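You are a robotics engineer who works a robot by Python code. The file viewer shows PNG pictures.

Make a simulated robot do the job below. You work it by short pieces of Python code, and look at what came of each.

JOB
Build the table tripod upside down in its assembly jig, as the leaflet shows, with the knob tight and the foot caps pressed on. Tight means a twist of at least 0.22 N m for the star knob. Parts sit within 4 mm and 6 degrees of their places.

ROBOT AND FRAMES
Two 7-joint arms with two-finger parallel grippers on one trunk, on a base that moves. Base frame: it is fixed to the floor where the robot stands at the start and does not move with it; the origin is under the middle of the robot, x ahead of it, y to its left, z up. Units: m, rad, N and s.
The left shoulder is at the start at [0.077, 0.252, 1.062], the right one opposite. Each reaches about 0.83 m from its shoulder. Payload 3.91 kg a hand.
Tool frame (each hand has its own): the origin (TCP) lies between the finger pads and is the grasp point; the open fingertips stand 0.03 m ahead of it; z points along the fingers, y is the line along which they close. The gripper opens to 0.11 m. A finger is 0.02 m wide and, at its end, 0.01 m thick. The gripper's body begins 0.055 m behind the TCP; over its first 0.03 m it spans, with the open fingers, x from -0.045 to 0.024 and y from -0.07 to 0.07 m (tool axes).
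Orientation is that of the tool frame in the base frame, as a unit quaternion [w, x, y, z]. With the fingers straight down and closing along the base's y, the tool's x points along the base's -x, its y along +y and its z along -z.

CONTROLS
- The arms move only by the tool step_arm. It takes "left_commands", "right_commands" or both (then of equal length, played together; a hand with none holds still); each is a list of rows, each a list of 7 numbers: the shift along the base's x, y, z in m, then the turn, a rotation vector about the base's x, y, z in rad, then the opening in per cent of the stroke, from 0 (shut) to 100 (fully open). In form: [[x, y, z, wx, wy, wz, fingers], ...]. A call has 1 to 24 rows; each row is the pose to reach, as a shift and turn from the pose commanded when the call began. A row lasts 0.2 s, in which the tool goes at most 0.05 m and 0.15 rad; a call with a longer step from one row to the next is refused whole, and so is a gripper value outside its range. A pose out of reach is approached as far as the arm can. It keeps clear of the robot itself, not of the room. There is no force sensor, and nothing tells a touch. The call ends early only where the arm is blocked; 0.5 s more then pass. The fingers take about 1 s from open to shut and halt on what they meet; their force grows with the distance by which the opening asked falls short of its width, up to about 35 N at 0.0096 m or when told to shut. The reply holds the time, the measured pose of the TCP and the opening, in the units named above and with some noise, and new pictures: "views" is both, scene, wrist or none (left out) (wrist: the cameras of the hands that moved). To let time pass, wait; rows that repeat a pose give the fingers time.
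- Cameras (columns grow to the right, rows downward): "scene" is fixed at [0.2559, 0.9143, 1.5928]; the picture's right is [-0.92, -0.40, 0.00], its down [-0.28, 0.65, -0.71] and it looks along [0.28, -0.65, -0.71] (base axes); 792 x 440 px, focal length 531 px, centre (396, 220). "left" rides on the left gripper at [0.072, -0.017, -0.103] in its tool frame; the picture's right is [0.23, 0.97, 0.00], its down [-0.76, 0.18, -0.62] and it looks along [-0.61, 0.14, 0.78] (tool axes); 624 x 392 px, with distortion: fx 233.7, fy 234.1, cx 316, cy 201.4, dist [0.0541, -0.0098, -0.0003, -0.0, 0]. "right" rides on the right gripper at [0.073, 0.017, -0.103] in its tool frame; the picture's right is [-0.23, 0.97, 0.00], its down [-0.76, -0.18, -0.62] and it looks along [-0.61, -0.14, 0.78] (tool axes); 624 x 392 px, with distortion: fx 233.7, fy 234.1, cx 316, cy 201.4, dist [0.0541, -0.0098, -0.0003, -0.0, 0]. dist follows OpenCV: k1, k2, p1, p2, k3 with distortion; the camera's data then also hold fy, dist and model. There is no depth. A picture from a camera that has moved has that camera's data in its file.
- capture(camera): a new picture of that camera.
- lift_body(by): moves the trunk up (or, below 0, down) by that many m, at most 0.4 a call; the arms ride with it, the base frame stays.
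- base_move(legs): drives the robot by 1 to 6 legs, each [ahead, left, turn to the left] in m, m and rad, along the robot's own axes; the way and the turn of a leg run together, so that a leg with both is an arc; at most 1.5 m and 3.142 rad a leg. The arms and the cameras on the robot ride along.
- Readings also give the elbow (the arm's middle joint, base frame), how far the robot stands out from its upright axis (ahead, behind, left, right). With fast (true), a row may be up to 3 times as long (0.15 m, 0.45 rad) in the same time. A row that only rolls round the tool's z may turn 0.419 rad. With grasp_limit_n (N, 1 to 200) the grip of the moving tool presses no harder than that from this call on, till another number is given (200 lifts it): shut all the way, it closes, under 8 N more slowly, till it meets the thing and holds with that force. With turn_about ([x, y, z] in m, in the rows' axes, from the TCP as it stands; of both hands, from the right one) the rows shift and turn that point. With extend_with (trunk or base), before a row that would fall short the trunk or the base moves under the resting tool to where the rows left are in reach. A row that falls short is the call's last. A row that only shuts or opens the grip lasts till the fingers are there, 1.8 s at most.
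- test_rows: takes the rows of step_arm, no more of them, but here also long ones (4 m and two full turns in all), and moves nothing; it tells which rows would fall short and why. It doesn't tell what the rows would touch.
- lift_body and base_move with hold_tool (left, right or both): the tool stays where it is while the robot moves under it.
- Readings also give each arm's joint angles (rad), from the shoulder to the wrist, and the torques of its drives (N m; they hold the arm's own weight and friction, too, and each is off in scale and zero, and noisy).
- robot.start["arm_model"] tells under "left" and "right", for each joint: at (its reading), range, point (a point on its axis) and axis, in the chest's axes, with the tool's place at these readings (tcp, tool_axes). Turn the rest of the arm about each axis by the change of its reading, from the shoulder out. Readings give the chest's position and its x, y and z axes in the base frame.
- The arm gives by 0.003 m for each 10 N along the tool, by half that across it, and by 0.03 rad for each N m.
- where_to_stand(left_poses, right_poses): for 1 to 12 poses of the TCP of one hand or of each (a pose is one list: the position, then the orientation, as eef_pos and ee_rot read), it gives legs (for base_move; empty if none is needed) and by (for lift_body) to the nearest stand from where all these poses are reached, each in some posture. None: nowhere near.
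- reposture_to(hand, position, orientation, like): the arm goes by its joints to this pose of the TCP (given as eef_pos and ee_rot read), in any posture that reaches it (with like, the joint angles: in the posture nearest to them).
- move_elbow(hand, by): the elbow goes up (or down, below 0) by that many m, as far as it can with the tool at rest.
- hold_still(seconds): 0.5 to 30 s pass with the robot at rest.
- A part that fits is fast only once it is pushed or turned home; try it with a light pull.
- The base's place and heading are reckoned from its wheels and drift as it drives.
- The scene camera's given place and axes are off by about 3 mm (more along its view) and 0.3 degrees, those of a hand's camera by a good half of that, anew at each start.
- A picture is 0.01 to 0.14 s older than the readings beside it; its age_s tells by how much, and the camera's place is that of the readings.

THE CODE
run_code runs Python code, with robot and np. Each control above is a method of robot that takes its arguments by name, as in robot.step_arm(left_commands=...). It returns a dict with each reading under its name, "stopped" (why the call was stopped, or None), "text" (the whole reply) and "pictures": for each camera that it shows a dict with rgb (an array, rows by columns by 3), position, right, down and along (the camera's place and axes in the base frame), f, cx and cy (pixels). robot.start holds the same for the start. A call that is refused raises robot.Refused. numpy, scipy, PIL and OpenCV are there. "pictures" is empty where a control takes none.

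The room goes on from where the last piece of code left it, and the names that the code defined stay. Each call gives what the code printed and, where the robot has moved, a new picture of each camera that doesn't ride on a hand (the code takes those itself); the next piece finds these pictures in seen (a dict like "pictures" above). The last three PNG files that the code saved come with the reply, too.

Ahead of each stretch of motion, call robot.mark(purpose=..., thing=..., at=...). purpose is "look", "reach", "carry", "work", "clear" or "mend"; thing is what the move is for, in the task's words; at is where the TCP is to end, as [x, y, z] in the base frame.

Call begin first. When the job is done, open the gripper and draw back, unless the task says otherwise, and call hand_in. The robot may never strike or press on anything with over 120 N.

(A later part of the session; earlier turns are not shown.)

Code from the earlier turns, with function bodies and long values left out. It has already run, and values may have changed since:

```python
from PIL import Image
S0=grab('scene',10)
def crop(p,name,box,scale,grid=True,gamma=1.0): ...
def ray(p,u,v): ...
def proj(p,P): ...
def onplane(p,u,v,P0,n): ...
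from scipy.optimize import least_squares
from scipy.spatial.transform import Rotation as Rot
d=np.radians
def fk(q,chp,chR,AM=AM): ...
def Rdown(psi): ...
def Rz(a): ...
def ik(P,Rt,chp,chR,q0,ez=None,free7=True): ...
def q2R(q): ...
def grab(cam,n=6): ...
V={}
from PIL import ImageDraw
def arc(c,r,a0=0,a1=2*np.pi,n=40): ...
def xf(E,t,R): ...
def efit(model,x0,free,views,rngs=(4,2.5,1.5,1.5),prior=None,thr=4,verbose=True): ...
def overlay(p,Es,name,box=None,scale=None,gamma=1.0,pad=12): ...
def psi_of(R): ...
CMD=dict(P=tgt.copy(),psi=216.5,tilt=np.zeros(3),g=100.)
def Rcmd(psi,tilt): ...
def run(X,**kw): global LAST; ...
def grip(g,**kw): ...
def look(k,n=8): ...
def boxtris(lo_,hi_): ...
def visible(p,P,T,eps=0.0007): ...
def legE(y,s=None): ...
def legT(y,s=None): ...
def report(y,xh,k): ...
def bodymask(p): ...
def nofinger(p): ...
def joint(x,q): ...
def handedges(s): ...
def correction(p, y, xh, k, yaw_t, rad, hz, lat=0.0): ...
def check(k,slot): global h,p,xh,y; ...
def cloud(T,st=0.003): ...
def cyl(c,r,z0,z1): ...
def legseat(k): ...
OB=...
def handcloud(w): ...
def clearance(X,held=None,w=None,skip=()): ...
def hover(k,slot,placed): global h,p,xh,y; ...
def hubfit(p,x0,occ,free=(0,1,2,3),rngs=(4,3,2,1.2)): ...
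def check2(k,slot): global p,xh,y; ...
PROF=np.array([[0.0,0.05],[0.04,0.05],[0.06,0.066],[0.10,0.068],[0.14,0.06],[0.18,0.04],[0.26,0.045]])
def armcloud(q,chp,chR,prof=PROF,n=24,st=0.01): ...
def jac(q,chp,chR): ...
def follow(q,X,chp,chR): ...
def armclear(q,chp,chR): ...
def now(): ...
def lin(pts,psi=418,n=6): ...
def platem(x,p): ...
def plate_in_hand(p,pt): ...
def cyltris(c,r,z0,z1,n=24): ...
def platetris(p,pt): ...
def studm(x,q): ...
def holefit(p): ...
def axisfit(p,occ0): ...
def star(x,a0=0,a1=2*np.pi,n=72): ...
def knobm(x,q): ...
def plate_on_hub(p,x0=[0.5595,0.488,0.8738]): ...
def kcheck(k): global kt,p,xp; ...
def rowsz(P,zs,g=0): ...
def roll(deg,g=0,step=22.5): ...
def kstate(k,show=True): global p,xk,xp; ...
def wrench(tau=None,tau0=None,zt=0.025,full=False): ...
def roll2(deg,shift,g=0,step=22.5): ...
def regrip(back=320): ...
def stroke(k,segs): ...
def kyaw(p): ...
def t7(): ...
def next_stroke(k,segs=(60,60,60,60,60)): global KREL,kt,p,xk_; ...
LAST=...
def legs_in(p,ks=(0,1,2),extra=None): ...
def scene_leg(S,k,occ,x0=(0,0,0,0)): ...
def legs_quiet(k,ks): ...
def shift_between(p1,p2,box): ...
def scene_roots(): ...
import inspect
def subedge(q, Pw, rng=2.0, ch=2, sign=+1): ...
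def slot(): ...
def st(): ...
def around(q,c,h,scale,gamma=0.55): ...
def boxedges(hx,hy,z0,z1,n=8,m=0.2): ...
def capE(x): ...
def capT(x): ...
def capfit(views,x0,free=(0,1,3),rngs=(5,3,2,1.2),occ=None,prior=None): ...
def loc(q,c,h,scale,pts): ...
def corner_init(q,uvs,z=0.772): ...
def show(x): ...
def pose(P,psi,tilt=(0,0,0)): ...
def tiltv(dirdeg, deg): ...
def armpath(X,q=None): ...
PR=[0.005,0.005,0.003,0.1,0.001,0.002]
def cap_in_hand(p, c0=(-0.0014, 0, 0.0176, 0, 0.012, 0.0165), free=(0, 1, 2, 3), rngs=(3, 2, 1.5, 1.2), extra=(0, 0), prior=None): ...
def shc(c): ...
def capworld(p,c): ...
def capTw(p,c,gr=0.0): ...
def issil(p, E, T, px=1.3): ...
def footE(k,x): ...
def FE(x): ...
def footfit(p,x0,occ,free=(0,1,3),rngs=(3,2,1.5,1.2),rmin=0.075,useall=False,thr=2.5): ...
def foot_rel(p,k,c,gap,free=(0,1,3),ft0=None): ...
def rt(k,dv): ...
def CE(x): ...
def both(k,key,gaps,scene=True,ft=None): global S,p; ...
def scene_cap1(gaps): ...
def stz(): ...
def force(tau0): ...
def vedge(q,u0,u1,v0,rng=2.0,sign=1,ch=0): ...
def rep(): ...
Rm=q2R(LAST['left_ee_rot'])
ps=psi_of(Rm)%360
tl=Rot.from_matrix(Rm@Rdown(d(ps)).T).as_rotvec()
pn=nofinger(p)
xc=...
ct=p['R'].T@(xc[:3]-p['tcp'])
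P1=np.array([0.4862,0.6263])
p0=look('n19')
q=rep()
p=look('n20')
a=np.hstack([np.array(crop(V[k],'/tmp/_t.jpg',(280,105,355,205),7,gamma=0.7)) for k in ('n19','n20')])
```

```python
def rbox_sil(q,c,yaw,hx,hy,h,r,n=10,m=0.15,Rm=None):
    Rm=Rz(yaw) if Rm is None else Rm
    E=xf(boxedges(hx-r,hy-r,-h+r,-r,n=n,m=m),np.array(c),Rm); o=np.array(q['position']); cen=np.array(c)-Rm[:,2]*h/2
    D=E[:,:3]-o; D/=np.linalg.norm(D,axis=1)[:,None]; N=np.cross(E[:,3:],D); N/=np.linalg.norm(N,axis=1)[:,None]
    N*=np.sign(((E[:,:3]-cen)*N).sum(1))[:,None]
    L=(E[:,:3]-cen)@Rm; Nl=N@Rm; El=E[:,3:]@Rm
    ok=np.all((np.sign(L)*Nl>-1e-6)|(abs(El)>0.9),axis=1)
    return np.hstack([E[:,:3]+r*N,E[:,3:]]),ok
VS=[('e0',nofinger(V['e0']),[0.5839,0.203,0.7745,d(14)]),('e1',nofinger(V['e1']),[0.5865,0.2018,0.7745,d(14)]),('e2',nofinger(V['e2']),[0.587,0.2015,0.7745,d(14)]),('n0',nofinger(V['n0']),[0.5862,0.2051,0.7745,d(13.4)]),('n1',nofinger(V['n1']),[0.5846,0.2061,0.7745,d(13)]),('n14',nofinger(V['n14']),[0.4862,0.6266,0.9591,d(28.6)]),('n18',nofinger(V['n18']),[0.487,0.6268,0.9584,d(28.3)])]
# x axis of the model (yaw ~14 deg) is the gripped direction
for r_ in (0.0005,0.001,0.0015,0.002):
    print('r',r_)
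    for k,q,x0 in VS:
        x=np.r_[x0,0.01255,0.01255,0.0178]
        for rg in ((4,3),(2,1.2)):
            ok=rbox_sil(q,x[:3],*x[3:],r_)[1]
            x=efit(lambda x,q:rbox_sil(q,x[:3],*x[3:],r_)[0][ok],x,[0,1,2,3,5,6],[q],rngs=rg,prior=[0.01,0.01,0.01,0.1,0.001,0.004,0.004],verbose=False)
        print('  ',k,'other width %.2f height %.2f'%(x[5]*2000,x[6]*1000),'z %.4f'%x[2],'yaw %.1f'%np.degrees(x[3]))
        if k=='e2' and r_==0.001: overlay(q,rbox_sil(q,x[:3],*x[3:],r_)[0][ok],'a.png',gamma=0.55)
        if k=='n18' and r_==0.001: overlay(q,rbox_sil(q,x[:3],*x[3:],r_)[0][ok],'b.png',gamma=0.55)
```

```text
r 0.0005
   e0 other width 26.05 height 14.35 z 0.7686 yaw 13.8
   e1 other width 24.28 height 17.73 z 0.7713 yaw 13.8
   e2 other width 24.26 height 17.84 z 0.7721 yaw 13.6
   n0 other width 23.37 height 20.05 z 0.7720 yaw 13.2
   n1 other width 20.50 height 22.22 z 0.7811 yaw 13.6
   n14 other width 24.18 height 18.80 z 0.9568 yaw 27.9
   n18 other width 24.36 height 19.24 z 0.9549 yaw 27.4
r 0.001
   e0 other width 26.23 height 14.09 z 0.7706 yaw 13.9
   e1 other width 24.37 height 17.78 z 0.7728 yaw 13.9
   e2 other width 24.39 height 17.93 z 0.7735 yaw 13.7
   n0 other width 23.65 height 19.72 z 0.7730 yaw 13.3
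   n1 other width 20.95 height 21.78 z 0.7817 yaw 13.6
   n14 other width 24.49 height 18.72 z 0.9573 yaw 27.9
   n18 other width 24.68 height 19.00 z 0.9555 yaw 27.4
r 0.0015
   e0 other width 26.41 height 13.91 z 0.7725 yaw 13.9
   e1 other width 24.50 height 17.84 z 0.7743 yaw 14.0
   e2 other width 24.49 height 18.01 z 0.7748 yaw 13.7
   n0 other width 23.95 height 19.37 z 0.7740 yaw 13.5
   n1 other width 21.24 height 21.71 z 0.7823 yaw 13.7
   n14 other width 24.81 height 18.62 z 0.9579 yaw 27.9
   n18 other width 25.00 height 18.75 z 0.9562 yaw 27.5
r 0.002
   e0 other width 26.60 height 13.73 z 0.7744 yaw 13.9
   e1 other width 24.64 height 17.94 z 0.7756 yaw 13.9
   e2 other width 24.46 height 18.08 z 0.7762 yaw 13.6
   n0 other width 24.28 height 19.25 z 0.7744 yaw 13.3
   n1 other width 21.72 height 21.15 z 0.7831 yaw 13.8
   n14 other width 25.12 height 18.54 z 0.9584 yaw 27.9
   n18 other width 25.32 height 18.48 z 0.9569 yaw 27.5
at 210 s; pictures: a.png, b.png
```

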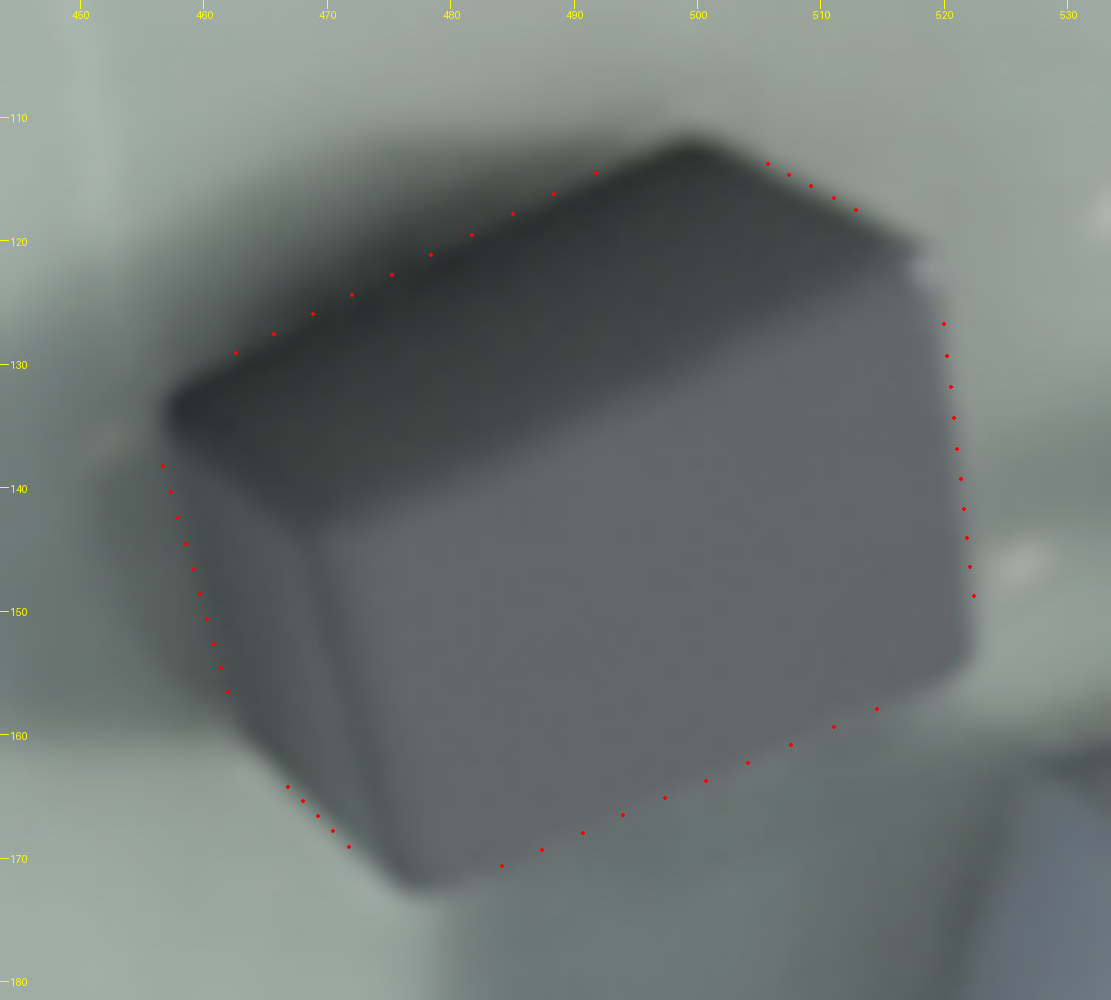

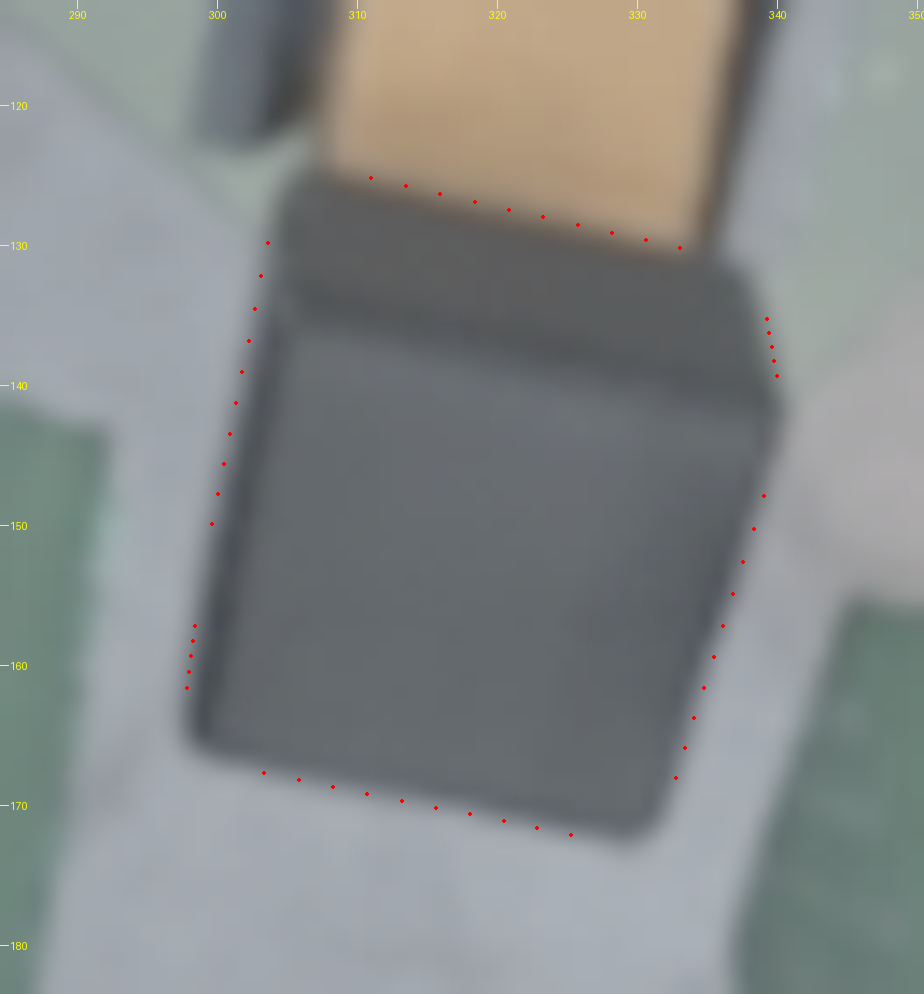

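```python
robot.mark(purpose='mend',thing='foot cap',at=[0.4862,0.6266,0.9803])
grip(0,grasp_limit_n=200)
P1=np.array([0.4862,0.6266])
run(rowsz(P1,(0.993,0.999))); stz()
p=look('n21'); c,E=cap_in_hand(p,(0.0,0.0004,0.0225,0,0.012,0.0171),free=(0,1,2,3)); print(shc(c))
c[3]=d(1.4)
both(1,'n21',(0.005,0.007,0.009)); scene_cap1((0.005,0.007,0.009))
```

```text
width 0.024
cmd z 0.9990 pos [0.4864, 0.6269, 0.9982] lag -0.8 tau [7.67, -5.8, 7.76, 1.87, -0.03, 0.15, -0.11] w 0.024
n21 tcp [0.4872 0.6265 0.9979] -cmd [ 0.9881 -0.0875 -1.0986] rot err [ 0.0017 -0.0019  0.0033] w 0.024
xyz [-0.11  0.31 21.34] yaw 3.4 w 24.00 h 17.10 pitch 0.0 roll 0.0
n21 tcp [0.4872 0.6265 0.9979] -cmd [ 0.9881 -0.0875 -1.0986] rot err [ 0.0017 -0.0019  0.0033] w 0.024
hand gap 0.005 foot-cap radial,tang [-0.69 -0.2  -5.  ] yaw -0.77
hand gap 0.007 foot-cap radial,tang [ 0.06  0.1  -7.  ] yaw -0.79
hand gap 0.009 foot-cap radial,tang [ 0.8   0.41 -9.  ] yaw -0.79
scene gap 0.005 [ 1.93  1.51 -5.  ]
scene gap 0.007 [ 0.82  1.27 -7.  ]
scene gap 0.009 [-0.29  1.04 -9.  ]
at 211 s; pictures: scene, a.png, b.png
```

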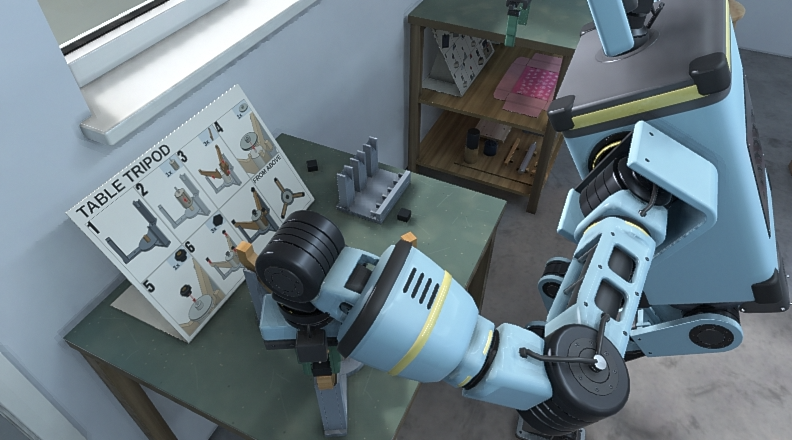

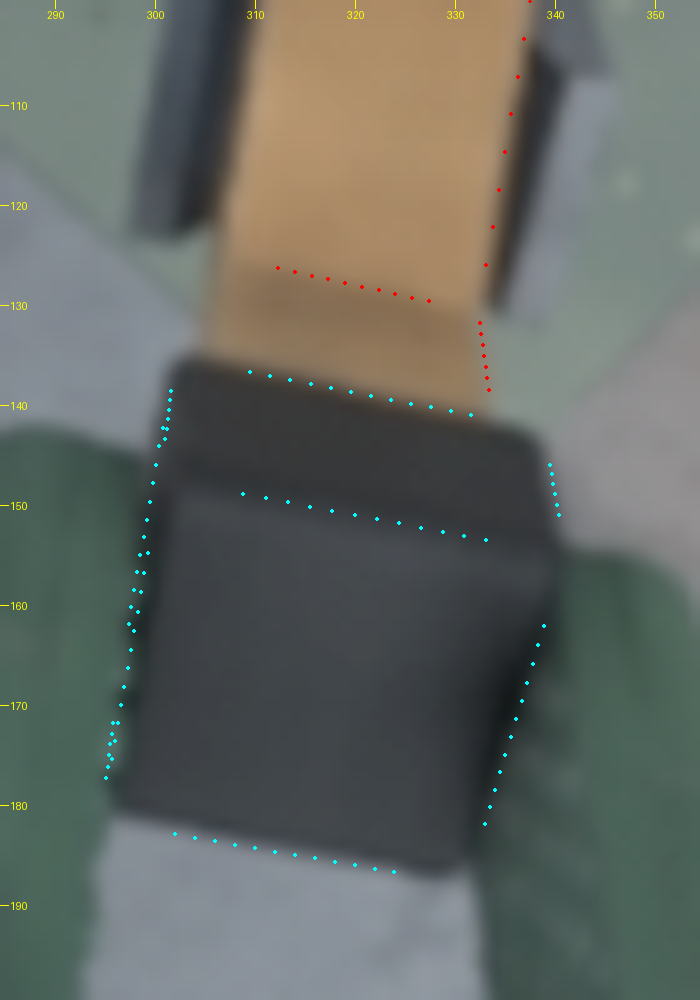

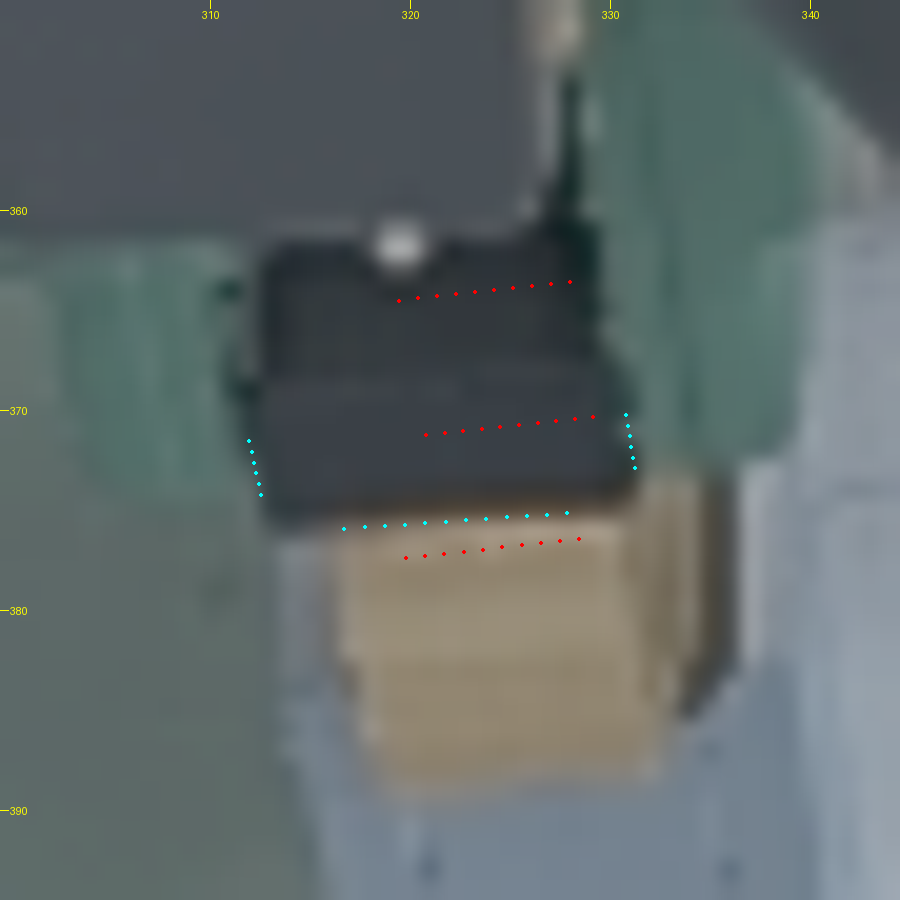

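```python
c7=onplane.__doc__; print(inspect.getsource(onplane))
# leaflet plane from the obstacle cloud
Lc=OB['leaflet']; m=Lc.mean(0); u_,s_,vt=np.linalg.svd(Lc-m,full_matrices=False); nrm=vt[2]*np.sign(vt[2][2]); print(m,nrm)
def onleaf(q,u,v):
    o=np.array(q['position']); r=ray(q,u,v) if len(inspect.signature(ray).parameters)==3 else ray(q,np.array([u,v])); r=np.array(r).reshape(-1)[-3:]; return o+r*((m-o)@nrm)/(r@nrm)
t7c=onleaf(S0,253,215); print(t7c)
L=[]
for k,q in V.items():
    dv=t7c-np.array(q['position']); z=dv@np.array(q['along'])
    if z<0.03: continue
    uv=proj(q,t7c[None])[0]
    if 0<uv[0]<624 and 0<uv[1]<392 and bodymask(q)[int(uv[1]),int(uv[0])]:
        sc=np.linalg.norm(proj(q,(t7c+0.001*np.cross(nrm,[0,1,0])/np.linalg.norm(np.cross(nrm,[0,1,0])))[None])[0]-uv); L.append((round(float(sc),2),k,uv.round(0).tolist()))
L.sort(reverse=True); print(L[:20])
ims=[around(V[k],t7c,50,4,gamma=1.0) for _,k,_ in L[:9]]
Image.fromarray(np.vstack([np.hstack(ims[i:i+3]) for i in (0,3,6)])).save('a.png')
```

```text
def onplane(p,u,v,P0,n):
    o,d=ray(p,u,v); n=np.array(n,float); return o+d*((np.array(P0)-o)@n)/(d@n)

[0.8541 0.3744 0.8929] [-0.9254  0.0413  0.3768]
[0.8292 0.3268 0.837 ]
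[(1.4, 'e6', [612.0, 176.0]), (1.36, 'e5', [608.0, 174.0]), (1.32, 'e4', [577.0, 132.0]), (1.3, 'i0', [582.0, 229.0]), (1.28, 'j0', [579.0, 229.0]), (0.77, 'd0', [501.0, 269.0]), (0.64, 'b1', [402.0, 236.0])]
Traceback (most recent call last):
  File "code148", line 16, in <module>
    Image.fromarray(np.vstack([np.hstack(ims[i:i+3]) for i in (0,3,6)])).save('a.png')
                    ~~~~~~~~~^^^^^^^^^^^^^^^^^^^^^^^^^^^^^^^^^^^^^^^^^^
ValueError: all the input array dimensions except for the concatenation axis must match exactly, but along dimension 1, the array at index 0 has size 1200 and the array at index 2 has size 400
at 211 s; pictures: none, as the robot has not moved
```

```python
ims=[around(V[k],t7c,50,4,gamma=1.0) for _,k,_ in L[:6]]
Image.fromarray(np.vstack([np.hstack(ims[i:i+3]) for i in (0,3)])).save('a.png')
Sl=grab('scene',80); Image.fromarray(Sl['rgb']).save('b.png')
```

```text
at 211 s; pictures: a.png, b.png
```

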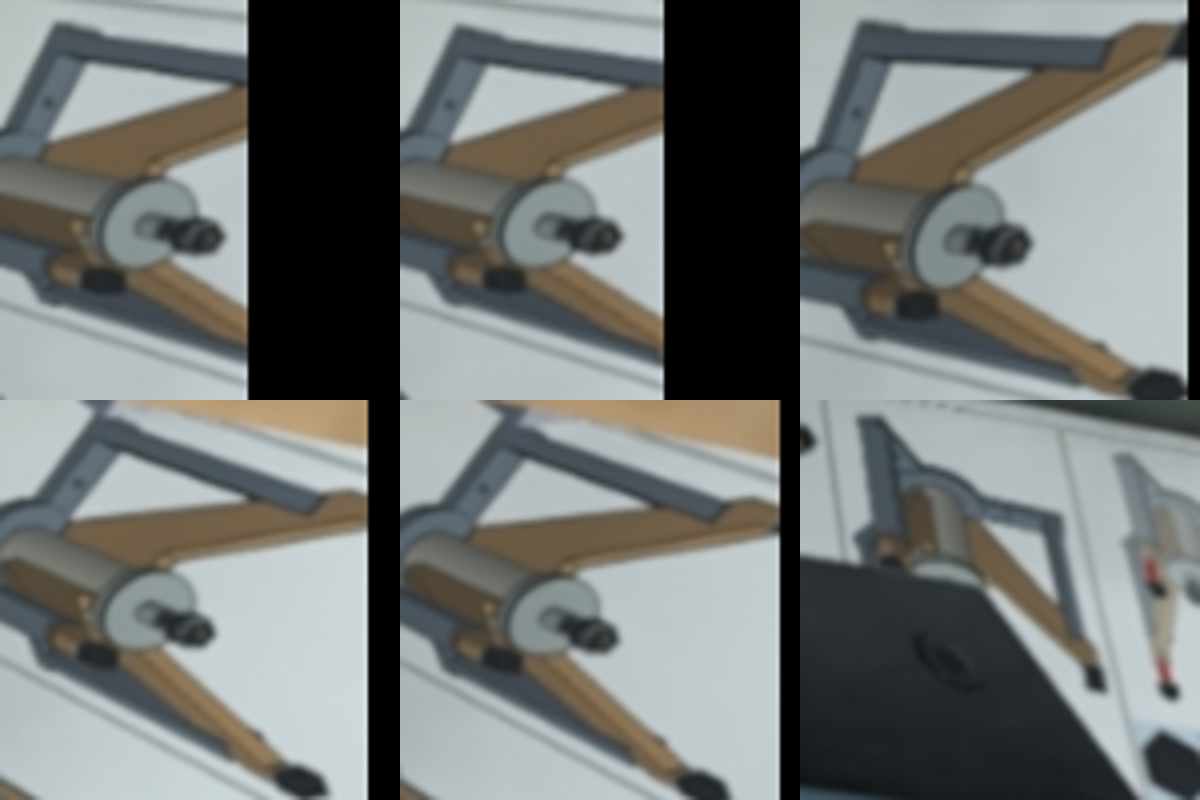

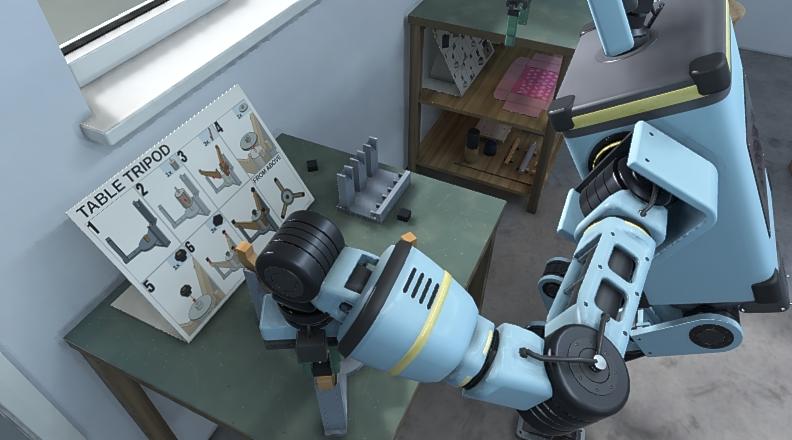

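```python
from scipy.ndimage import map_coordinates
nL=-nrm if nrm[0]>0 else nrm
ex=np.cross([0,0,1],nL); ex/=np.linalg.norm(ex); ey=np.cross(nL,ex); print(ex,ey)
def rect(q,c,w=0.11,h=0.13,res=0.0002):
    a=np.arange(-w/2,w/2,res); b=np.arange(h/2,-h/2,-res); A_,B_=np.meshgrid(a,b); Pw=c+A_[...,None]*ex+B_[...,None]*ey
    uv=proj(q,Pw.reshape(-1,3)).reshape(*A_.shape,2)
    return np.stack([map_coordinates(q['f32'][...,k],[uv[...,1],uv[...,0]],order=3,mode='constant') for k in range(3)],-1)
RI={k:rect(q,t7c) for k,q in (('e4',V['e4']),('j0',V['j0']),('d0',V['d0']),('S',S0))}
a=np.vstack([np.hstack([RI['e4'],RI['j0']]),np.hstack([RI['d0'],RI['S']])])
Image.fromarray(np.clip(a*1.15,0,255).astype(np.uint8)).save('a.png')
```

```text
[-0.0445 -0.999   0.    ] [ 0.3765 -0.0168  0.9263]
at 211 s; pictures: a.png
```

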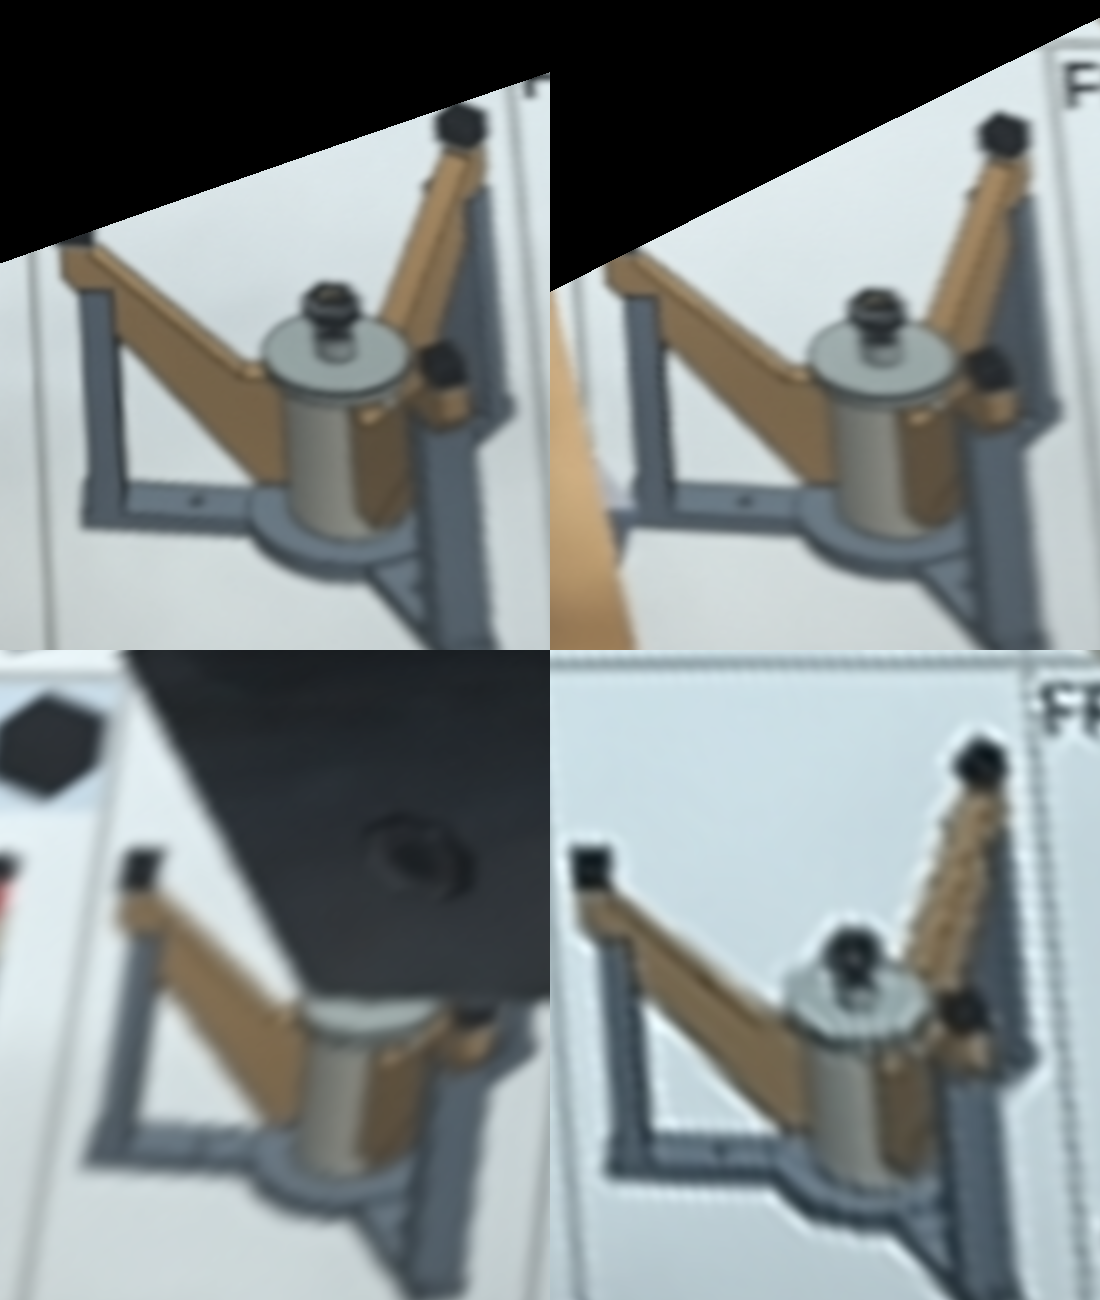

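```python
from scipy.ndimage import gaussian_filter
def legpose(az): return np.r_[0.029*np.cos(d(az)),0.029*np.sin(d(az)),0.8722,d(az),0,0]
AZ=(180,60,-60)
ME=np.vstack([legE(legpose(a)) for a in AZ]+[arc([0,0,0.875],0.045,0,2*np.pi,60),arc([0,0,0.770],0.035,d(200),d(290),14)])
def capTj(az,top): return capT(np.r_[0.1562*np.cos(d(az)),0.1562*np.sin(d(az)),top,d(az),0.0125,0.018])
postT=[boxtris([0.132,-0.0185,0.77],[0.154,0.0185,0.919])@Rz(d(a)).T for a in AZ]
MT=np.vstack([legT(legpose(a)) for a in AZ]+postT+[cyltris([0,0],0.035,0.77,0.865),cyltris([0,0],0.045,0.868,0.875),cyltris([0,0],0.019,0.875,0.94)])
def PJ(A,X): H=np.c_[X-[0,0,0.87],np.ones(len(X))]@A.T; return H[:,:2]/H[:,2:]
def fitA(X,U):
    B=np.linalg.lstsq(np.c_[X-[0,0,0.87],np.ones(len(X))],U,rcond=None)[0].T; return np.vstack([B,[0,0,0,1]])
X0=np.array([[0,0,0.875],[0,-0.035,0.770],[-0.1656,-0.0095,0.9209],[-0.0577,-0.0095,0.8587],[0.0828,-0.1434,0.9209],[0.0734,0.127,0.9359],[-0.154,-0.0185,0.757]])
U0=np.array([[336,353],[348,538],[63,279],[245,378],[452,420],[455,155],[85,525]],float)
A0=fitA(X0,U0); print((PJ(A0,X0)-U0).round(1)); print(A0.round(0))
def viewdir(A): v=np.cross(A[0,:3],A[1,:3]); v/=np.linalg.norm(v); return v*np.sign(v[2])
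print(viewdir(A0))
def edges2(G,A,E,rng):
    uv=PJ(A,E[:,:3]); t=PJ(A,E[:,:3]+1e-4*E[:,3:])-uv; t/=np.linalg.norm(t,axis=1)[:,None]; n=np.c_[t[:,1],-t[:,0]]
    s=np.arange(-rng-2,rng+2.01,0.25); Q=uv[:,None]+s[None,:,None]*n[:,None]
    I=np.stack([map_coordinates(G[...,c],[Q[...,1],Q[...,0]],order=1) for c in range(3)],-1); g=np.linalg.norm(I[:,16:]-I[:,:-16],axis=-1); ss=s[8:-8]
    i=np.argmax(g*np.exp(-0.5*(ss/(1.3*rng))**2),1); ok=(g[np.arange(len(E)),i]>25)&(i>0)&(i<len(ss)-1)&(I.sum(-1).min(1)>12)
    sg=np.sign((I[np.arange(len(E)),i+16]-I[np.arange(len(E)),i]).sum(-1))
    return uv+ss[i][:,None]*n,n*sg[:,None],ok
def drawfit(img,A,name,proj_=True):
    G=img; A=A.copy(); off=1.0
    cam={'position':np.array([0,0,0.87])+viewdir(A)*20}
    sel=visible(cam,ME[:,:3],np.vstack([MT]+[capTj(a,0.957) for a in AZ]+[capTj(a,0.955) for a in AZ])); E=ME[sel]
    for rng in (9,6,4,3):
        q,n,ok=edges2(G,A,E,rng)
        def res(y):
            B=np.vstack([y[:8].reshape(2,4),np.r_[y[8:11],1]]); return np.r_[(((PJ(B,E[:,:3])-q)*n).sum(1)+y[11])[ok],y[8:11]*(5 if proj_ else 1e4)]
        r=least_squares(res,np.r_[A[:2].ravel(),A[2,:3],off],loss='cauchy',f_scale=0.8,x_scale='jac'); A=np.vstack([r.x[:8].reshape(2,4),np.r_[r.x[8:11],1]]); off=r.x[11]
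    print(name,'n',ok.sum(),'med',np.median(abs(r.fun)).round(2),'outline',round(off,2),'persp',A[2,:3].round(3))
    CE_=[]
    for az in AZ:
        def cE(y): 
            c_=np.r_[0.1562*np.cos(d(az)),0.1562*np.sin(d(az)),y]; E_,k_=rbox_sil(cam,c_,d(az),0.0125,0.0125,0.018,0.001,n=8); return E_[k_]
        y=0.959
        for rng in (8,5,4):
            q,n,ok=edges2(G,A,cE(y),rng)
            if ok.sum()<8: break
            r=least_squares(lambda v:(((PJ(A,cE(v[0])[:,:3])-q)*n).sum(1)+v[1])[ok],[y,off],loss='cauchy',f_scale=0.8,x_scale='jac'); y=r.x[0]
        print('   cap',az,'n',ok.sum(),'of',len(ok),'top above foot %.1f mm'%((y-0.9538)*1e3),'outline %.1f'%r.x[1]); CE_.append(cE(y))
    im=Image.fromarray(np.clip(img*1.15,0,255).astype(np.uint8)).resize((1100,1300),Image.BICUBIC); dr=ImageDraw.Draw(im)
    for EE,col in ((E,(255,0,0)),(np.vstack(CE_),(0,255,255))):
        for u,v in PJ(A,EE[:,:3]): dr.ellipse([2*u-0.5,2*v-0.5,2*u+2.5,2*v+2.5],fill=col)
    im.crop((0,150,1100,1150)).save(name); return A
Ae=drawfit(RI['e4'],A0,'a.png')
Aj=Ae.copy(); Aj[0]+=-3*Aj[2]; Aj[1]+=5*Aj[2]; Aj=drawfit(RI['j0'],Aj,'b.png')
```

```text
[[-1.3 -1.3]
 [-6.4 -1.5]
 [-3.  -1. ]
 [-3.6  0.8]
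 [ 3.5  0.8]
 [ 2.9  0.7]
 [ 7.9  1.5]]
[[ 1630.    70.   -89.   335.]
 [   92.  -896. -1461.   359.]
 [    0.     0.     0.     1.]]
[ 0.0653 -0.8487  0.5248]
a.png n 203 med 0.19 outline 1.14 persp [0.005 0.054 0.206]
   cap 180 n 11 of 40 top above foot 7.1 mm outline -2.1
   cap 60 n 23 of 40 top above foot 5.4 mm outline 1.3
   cap -60 n 19 of 40 top above foot 9.0 mm outline -0.7
b.png n 178 med 0.24 outline 1.2 persp [-0.054  0.102  0.259]
   cap 180 n 1 of 40 top above foot 5.2 mm outline 99.6
   cap 60 n 37 of 40 top above foot 11.2 mm outline -1.0
   cap -60 n 16 of 40 top above foot 6.7 mm outline 1.2
at 211 s; pictures: a.png, b.png
```

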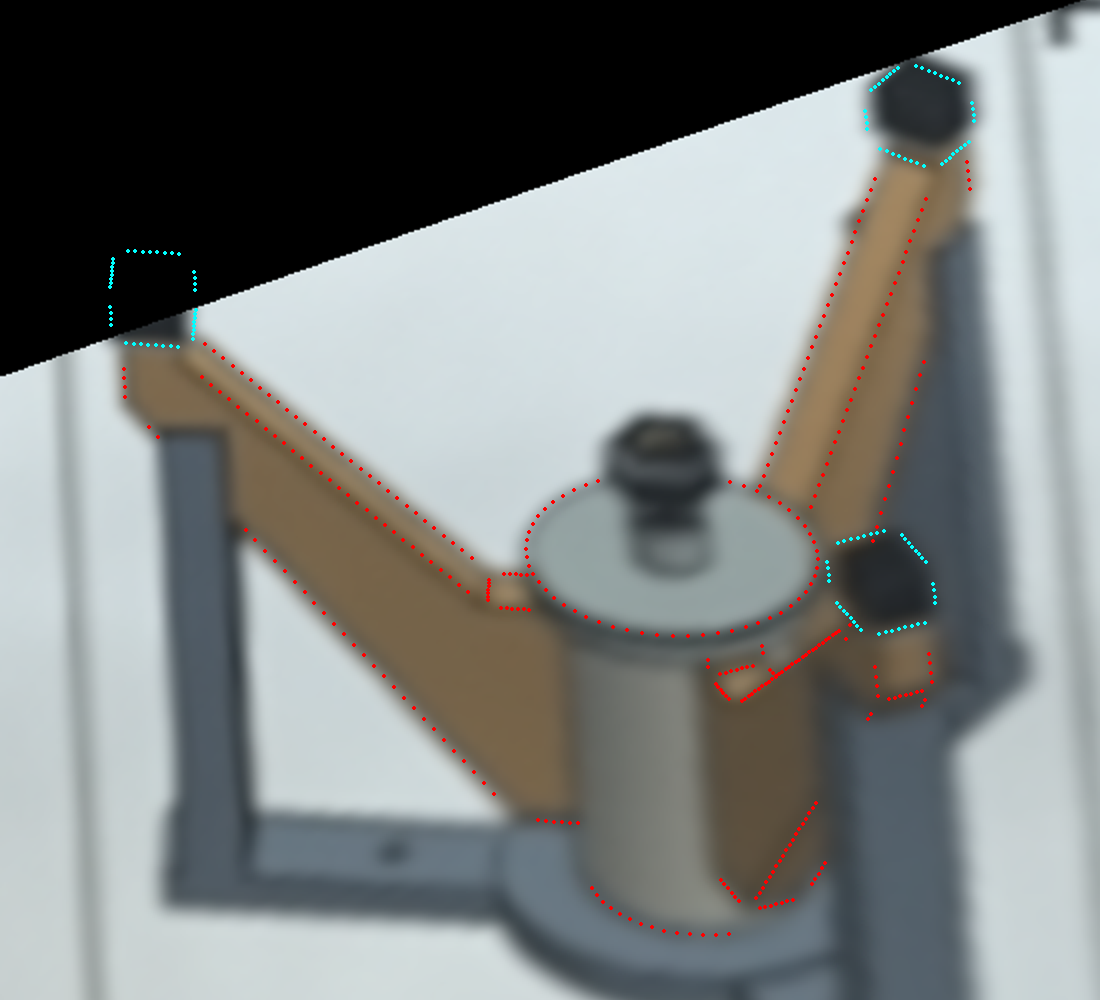

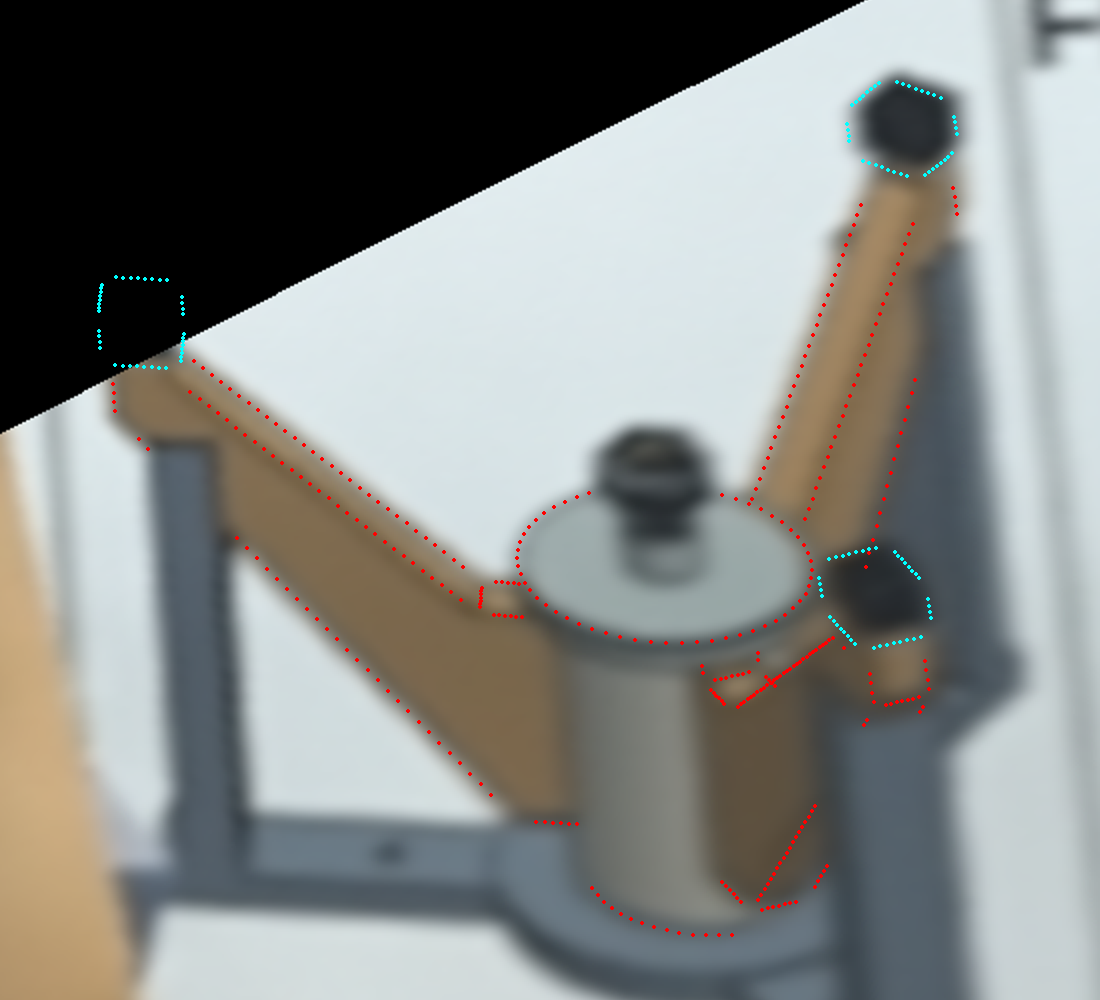

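```python
robot.mark(purpose='work',thing='foot cap',at=[0.4860,0.6267,0.9803])
P1=np.array([0.4860,0.6267]); tau1=np.array(LAST['left_joint torques'])
def rep2(v0=381.5):
    q=grab('scene',16); z=CMD['P'][2]
    print('cmd %.4f'%z,'pos',LAST['left_eef_pos'],'lag %.1f'%((LAST['left_eef_pos'][2]-z)*1e3),'F',force(tau1),'cap edge',vedge(q,321,329,v0,rng=2.5),'foot',vedge(q,321,331,388.5,sign=-1,ch=(0,2)),'w',LAST['left_gripper_width']); return q
for zs in ((0.995,0.991,0.987,0.984),(0.9815,),(0.979,),(0.9765,),(0.9735,0.9705)):
    run(rowsz(P1,zs)); q=rep2()
```

```text
cmd 0.9840 pos [0.4861, 0.6276, 0.9823] lag -1.7 F [ 0.3  1.2 -0.9] cap edge 382.06 foot 388.75 w 0.024
cmd 0.9815 pos [0.4861, 0.6275, 0.9818] lag 0.3 F [-0.   0.4 -3.7] cap edge 382.29 foot 388.76 w 0.024
cmd 0.9790 pos [0.4856, 0.6272, 0.9796] lag 0.6 F [ 0.2 -0.3 -8.4] cap edge 382.46 foot 388.76 w 0.024
cmd 0.9765 pos [0.4855, 0.6272, 0.9795] lag 3.0 F [  0.3  -1.4 -12.9] cap edge 382.47 foot 388.75 w 0.024
cmd 0.9705 pos [0.4853, 0.627, 0.9793] lag 8.8 F [  0.3  -4.2 -25.5] cap edge 382.49 foot 388.72 w 0.024
at 214 s; pictures: scene
```

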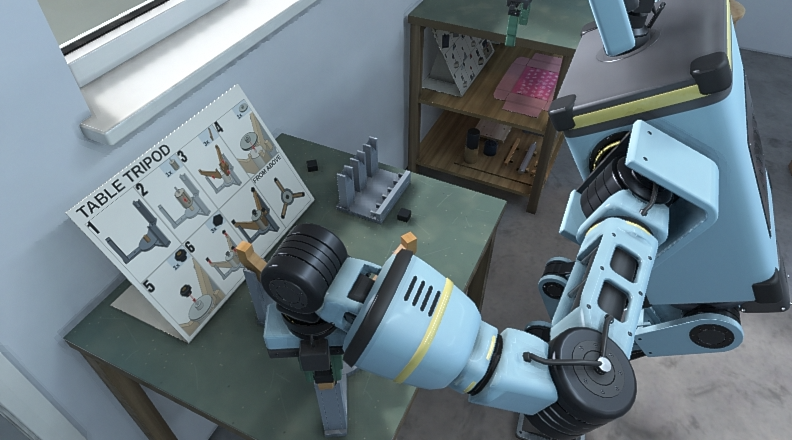

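```python
P1=np.array([0.4857,0.6270])
for zs in ((0.976,0.9805),(0.9818,),(0.9828,)):
    run(rowsz(P1,zs)); q=rep2(382.2)
    if force(tau1)[2]>2.5 or vedge(q,321,329,382.2,rng=2.5)<382.0: break
```

```text
cmd 0.9805 pos [0.4855, 0.6272, 0.9794] lag -1.1 F [ 0.1  2.4 -2.7] cap edge 382.49 foot 388.76 w 0.024
cmd 0.9818 pos [0.4854, 0.6273, 0.9794] lag -2.4 F [-2.1  3.5  0.5] cap edge 382.5 foot 388.76 w 0.024
cmd 0.9828 pos [0.4854, 0.6273, 0.9795] lag -3.3 F [-0.2  3.6  0.7] cap edge 382.49 foot 388.76 w 0.024
at 216 s; pictures: scene
```

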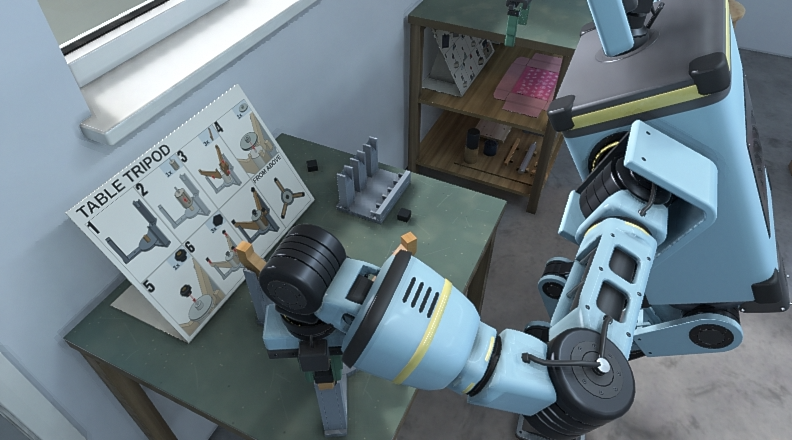

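```python
P1=np.array([0.4857,0.6264])
for zs in ((0.9838,),(0.9846,)):
    run(rowsz(P1,zs)); q=rep2(382.2); print(LAST['left_joint torques'])
    if force(tau1)[2]>3 or vedge(q,321,329,382.2,rng=2.5)<382.0: break
```

```text
cmd 0.9838 pos [0.4852, 0.6272, 0.98] lag -3.8 F [-0.5  2.   2.9] cap edge 382.45 foot 388.71 w 0.024
[8.22, -5.49, 8.91, 1.36, -0.36, 0.24, -0.11]
cmd 0.9846 pos [0.4862, 0.6278, 0.9815] lag -3.1 F [2.2 3.3 3.9] cap edge 382.42 foot 388.63 w 0.024
[8.54, -6.24, 9.68, 1.04, -0.43, -0.28, -0.16]
at 216 s; pictures: scene
```

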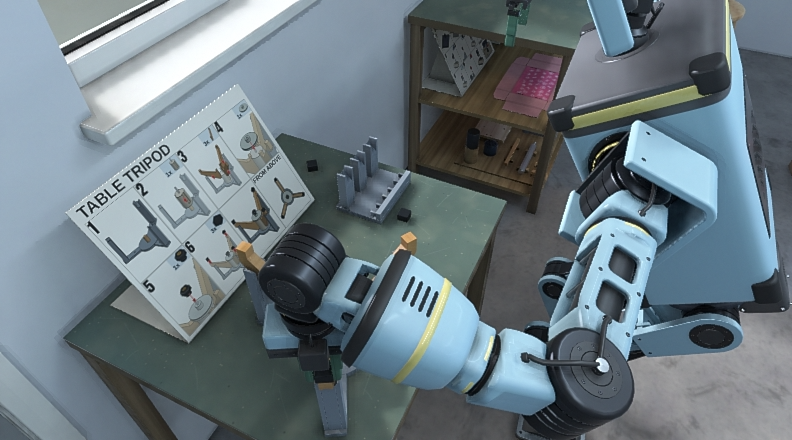

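```python
for P1 in (np.array([0.4857,0.6254]),np.array([0.4860,0.6245])):
    run(rowsz(P1,(0.9846,))); q=rep2(382.0); print(LAST['left_joint torques'])
    if force(tau1)[1]<-1 or vedge(q,321,329,382.0,rng=2.5)<381.9: break
p=look('n22'); crop(p,'a.png',(270,100,370,205),8,gamma=0.7)
```

```text
cmd 0.9846 pos [0.4861, 0.6276, 0.9816] lag -3.0 F [-1.1 -0.4  4.6] cap edge 382.35 foot 388.56 w 0.024
[8.6, -6.0, 9.55, 1.87, 0.29, 0.23, -0.1]
cmd 0.9846 pos [0.486, 0.6273, 0.9817] lag -2.9 F [ 0.  -0.5  4.1] cap edge 382.19 foot 388.5 w 0.024
[8.61, -6.46, 9.39, 1.84, 0.32, 0.13, -0.13]
n22 tcp [0.4869 0.6261 0.9814] -cmd [ 0.9285  1.5698 -3.1567] rot err [-0.0022 -0.0029  0.0043] w 0.024
at 217 s; pictures: scene, a.png
```

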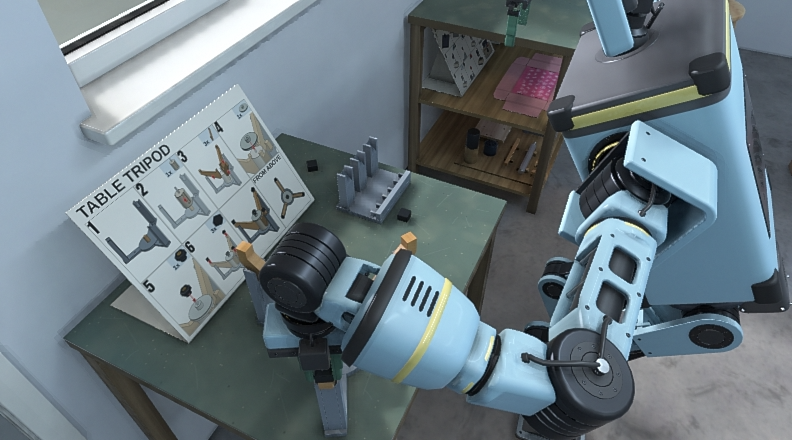

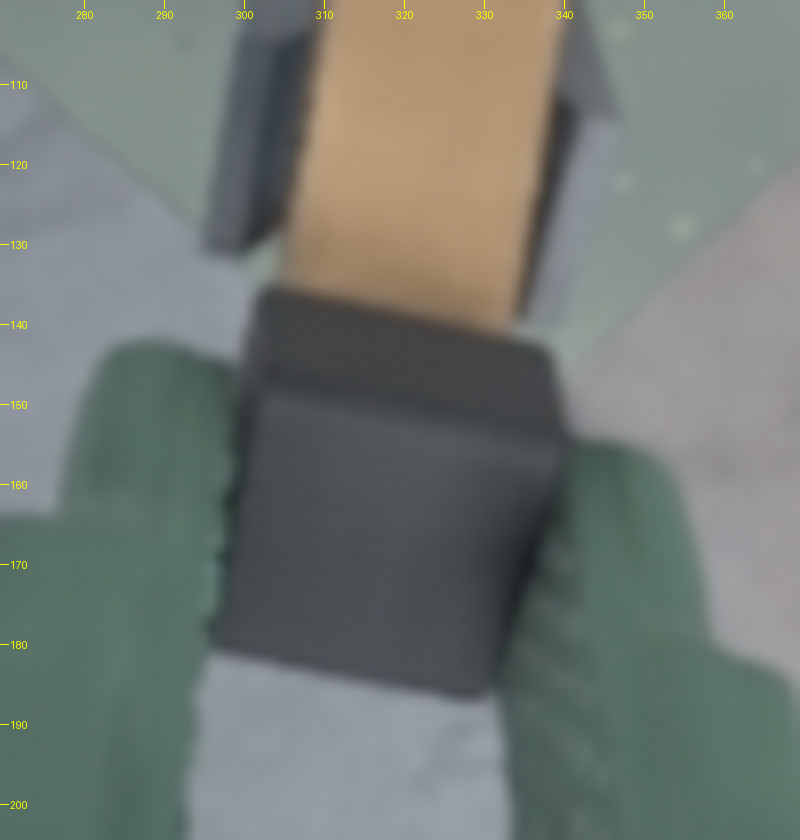

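```python
robot.mark(purpose='work',thing='foot cap',at=[0.4857,0.6266,0.9795])
P1=np.array([0.4857,0.6262])
run(np.array([np.r_[P1,z,297.1,0,0,0,0] for z in (0.981,0.977,0.977,0.981)])); q=rep2(382.3)
robot.mark(purpose='clear',thing='foot cap',at=[0.4857,0.6262,1.012])
grip(40); q=rep2(382.3)
OB['legcap1']=cloud(capT(np.r_[0.4865,0.6268,0.9615,d(27.6),0.0125,0.018]),0.004)
q0,chp,chR=now()
for tl in (26,28,31):
    tv=tiltv(-52.5,tl); Rt=Rcmd(307.5,tv); Pg=np.array([0.852,0.0675,0.7695])-0.0245*Rt[:,2]
    for ez in (1.0,1.05,1.1):
        q_,err,el=ik(Pg,Rt,chp,chR,np.array([2.3,0.6,-1.9,1.0,-1.5,1.2,0.3]),ez=ez); print(tl,Pg.round(4),'err %.4f'%err,q_.round(2),armclear(q_,chp,chR))
```

```text
cmd 0.9810 pos [0.4843, 0.6273, 0.9798] lag -1.2 F [-0.2 -0.4 -2.9] cap edge 382.46 foot 388.76 w 0.024
width 0.0441
cmd 0.9810 pos [0.4862, 0.6272, 0.9793] lag -1.7 F [-1.   0.9 -0.6] cap edge 382.46 foot 388.74 w 0.0441
26 [0.8455 0.076  0.7915] err 0.0000 [ 1.93  0.08 -1.41  0.53 -1.57  1.07 -0.54] ('leaflet', 20, array([0.507, 0.248, 1.001]))
26 [0.8455 0.076  0.7915] err 0.0000 [ 2.15  0.01 -2.35  0.53 -0.56  0.85 -0.69] ('leaflet', 20, array([0.512, 0.232, 1.048]))
26 [0.8455 0.076  0.7915] err 0.0001 [ 2.19 -0.03 -2.57  0.53 -0.29  0.82 -0.76] ('leaflet', 20, array([0.512, 0.223, 1.056]))
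28 [0.845  0.0766 0.7911] err 0.0000 [ 1.94  0.12 -1.47  0.6  -1.51  1.02 -0.52] ('leaflet', 22, array([0.507, 0.262, 1.   ]))
28 [0.845  0.0766 0.7911] err 0.0000 [ 2.15  0.06 -2.25  0.6  -0.67  0.81 -0.65] ('leaflet', 22, array([0.513, 0.248, 1.048]))
28 [0.845  0.0766 0.7911] err 0.0001 [ 2.21 -0.01 -2.57  0.6  -0.27  0.76 -0.78] ('leaflet', 22, array([0.513, 0.232, 1.063]))
31 [0.8443 0.0775 0.7905] err 0.0000 [ 1.94  0.17 -1.53  0.68 -1.45  0.94 -0.5 ] ('leg2', 17, array([0.506, 0.279, 1.   ]))
31 [0.8443 0.0775 0.7905] err 0.0000 [ 2.14  0.12 -2.18  0.68 -0.74  0.74 -0.64] ('leaflet', 24, array([0.513, 0.265, 1.049]))
31 [0.8443 0.0775 0.7905] err 0.0000 [ 2.23  0.02 -2.57  0.69 -0.22  0.67 -0.83] ('leaflet', 24, array([0.513, 0.243, 1.071]))
at 219 s; pictures: scene
```

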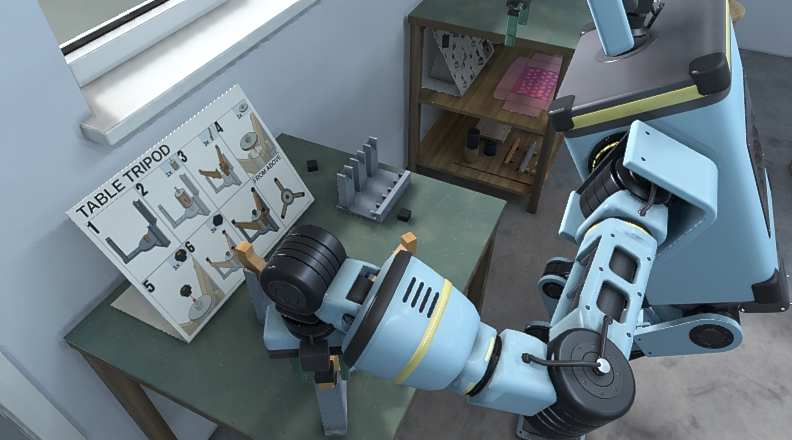

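```python
S=grab('scene',30)
ims=[np.array(crop(S0,'/tmp/_t.jpg',(u-15,v-15,u+15,v+15),12)) for u,v in ((66,212),(238,85),(314,200),(188,343))]
Image.fromarray(np.vstack([np.hstack(ims[:2]),np.hstack(ims[2:])])).save('a.png')
crop(S,'b.png',(215,75,430,250),5)
tv=tiltv(-52.5,28); Rt=Rcmd(307.5,tv); Pg=np.array([0.852,0.0675,0.7695])-0.0245*Rt[:,2]
q_,err,el=ik(Pg,Rt,chp,chR,np.array([2.3,0.6,-1.9,1.0,-1.5,1.2,0.3]),ez=1.04); print(np.array(fk(q_,chp,chR)[2]).round(3)); print(PROF)
U=np.array([[66,212],[238,85],[314,200],[188,343]],float)
def LC(x):
    e=np.array([np.sin(x[2]),-np.cos(x[2]),0]); up=np.array([np.cos(x[2])*np.sin(x[3]),np.sin(x[2])*np.sin(x[3]),np.cos(x[3])]); b=np.array([x[0],x[1],0.7575])
    return np.array([b+up*x[5],b+e*x[4]+up*x[5],b+e*x[4],b])
r=least_squares(lambda x:(proj(S0,LC(x))-U).ravel(),[0.8,0.59,0,0.4,0.43,0.3]); print(r.x,np.degrees(r.x[2:4]),r.fun.round(1)); print(LC(r.x).round(4))
```

```text
[[0.179 0.181 1.063]
 [0.179 0.251 1.063]
 [0.278 0.26  1.06 ]
 [0.512 0.254 1.039]
 [0.612 0.235 1.021]
 [0.791 0.148 0.959]
 [0.806 0.127 0.91 ]]
[[0.    0.05 ]
 [0.04  0.05 ]
 [0.06  0.066]
 [0.1   0.068]
 [0.14  0.06 ]
 [0.18  0.04 ]
 [0.26  0.045]]
[ 0.8083  0.5875 -0.0493  0.5228  0.4195  0.3021] [-2.8231 29.9562] [-0.   0.5 -0.1 -0.5  0.2  0.6 -0.  -0.6]
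[[0.959  0.5801 1.0192]
 [0.9383 0.1611 1.0192]
 [0.7877 0.1685 0.7575]
 [0.8083 0.5875 0.7575]]
at 219 s; pictures: a.png, b.png
```

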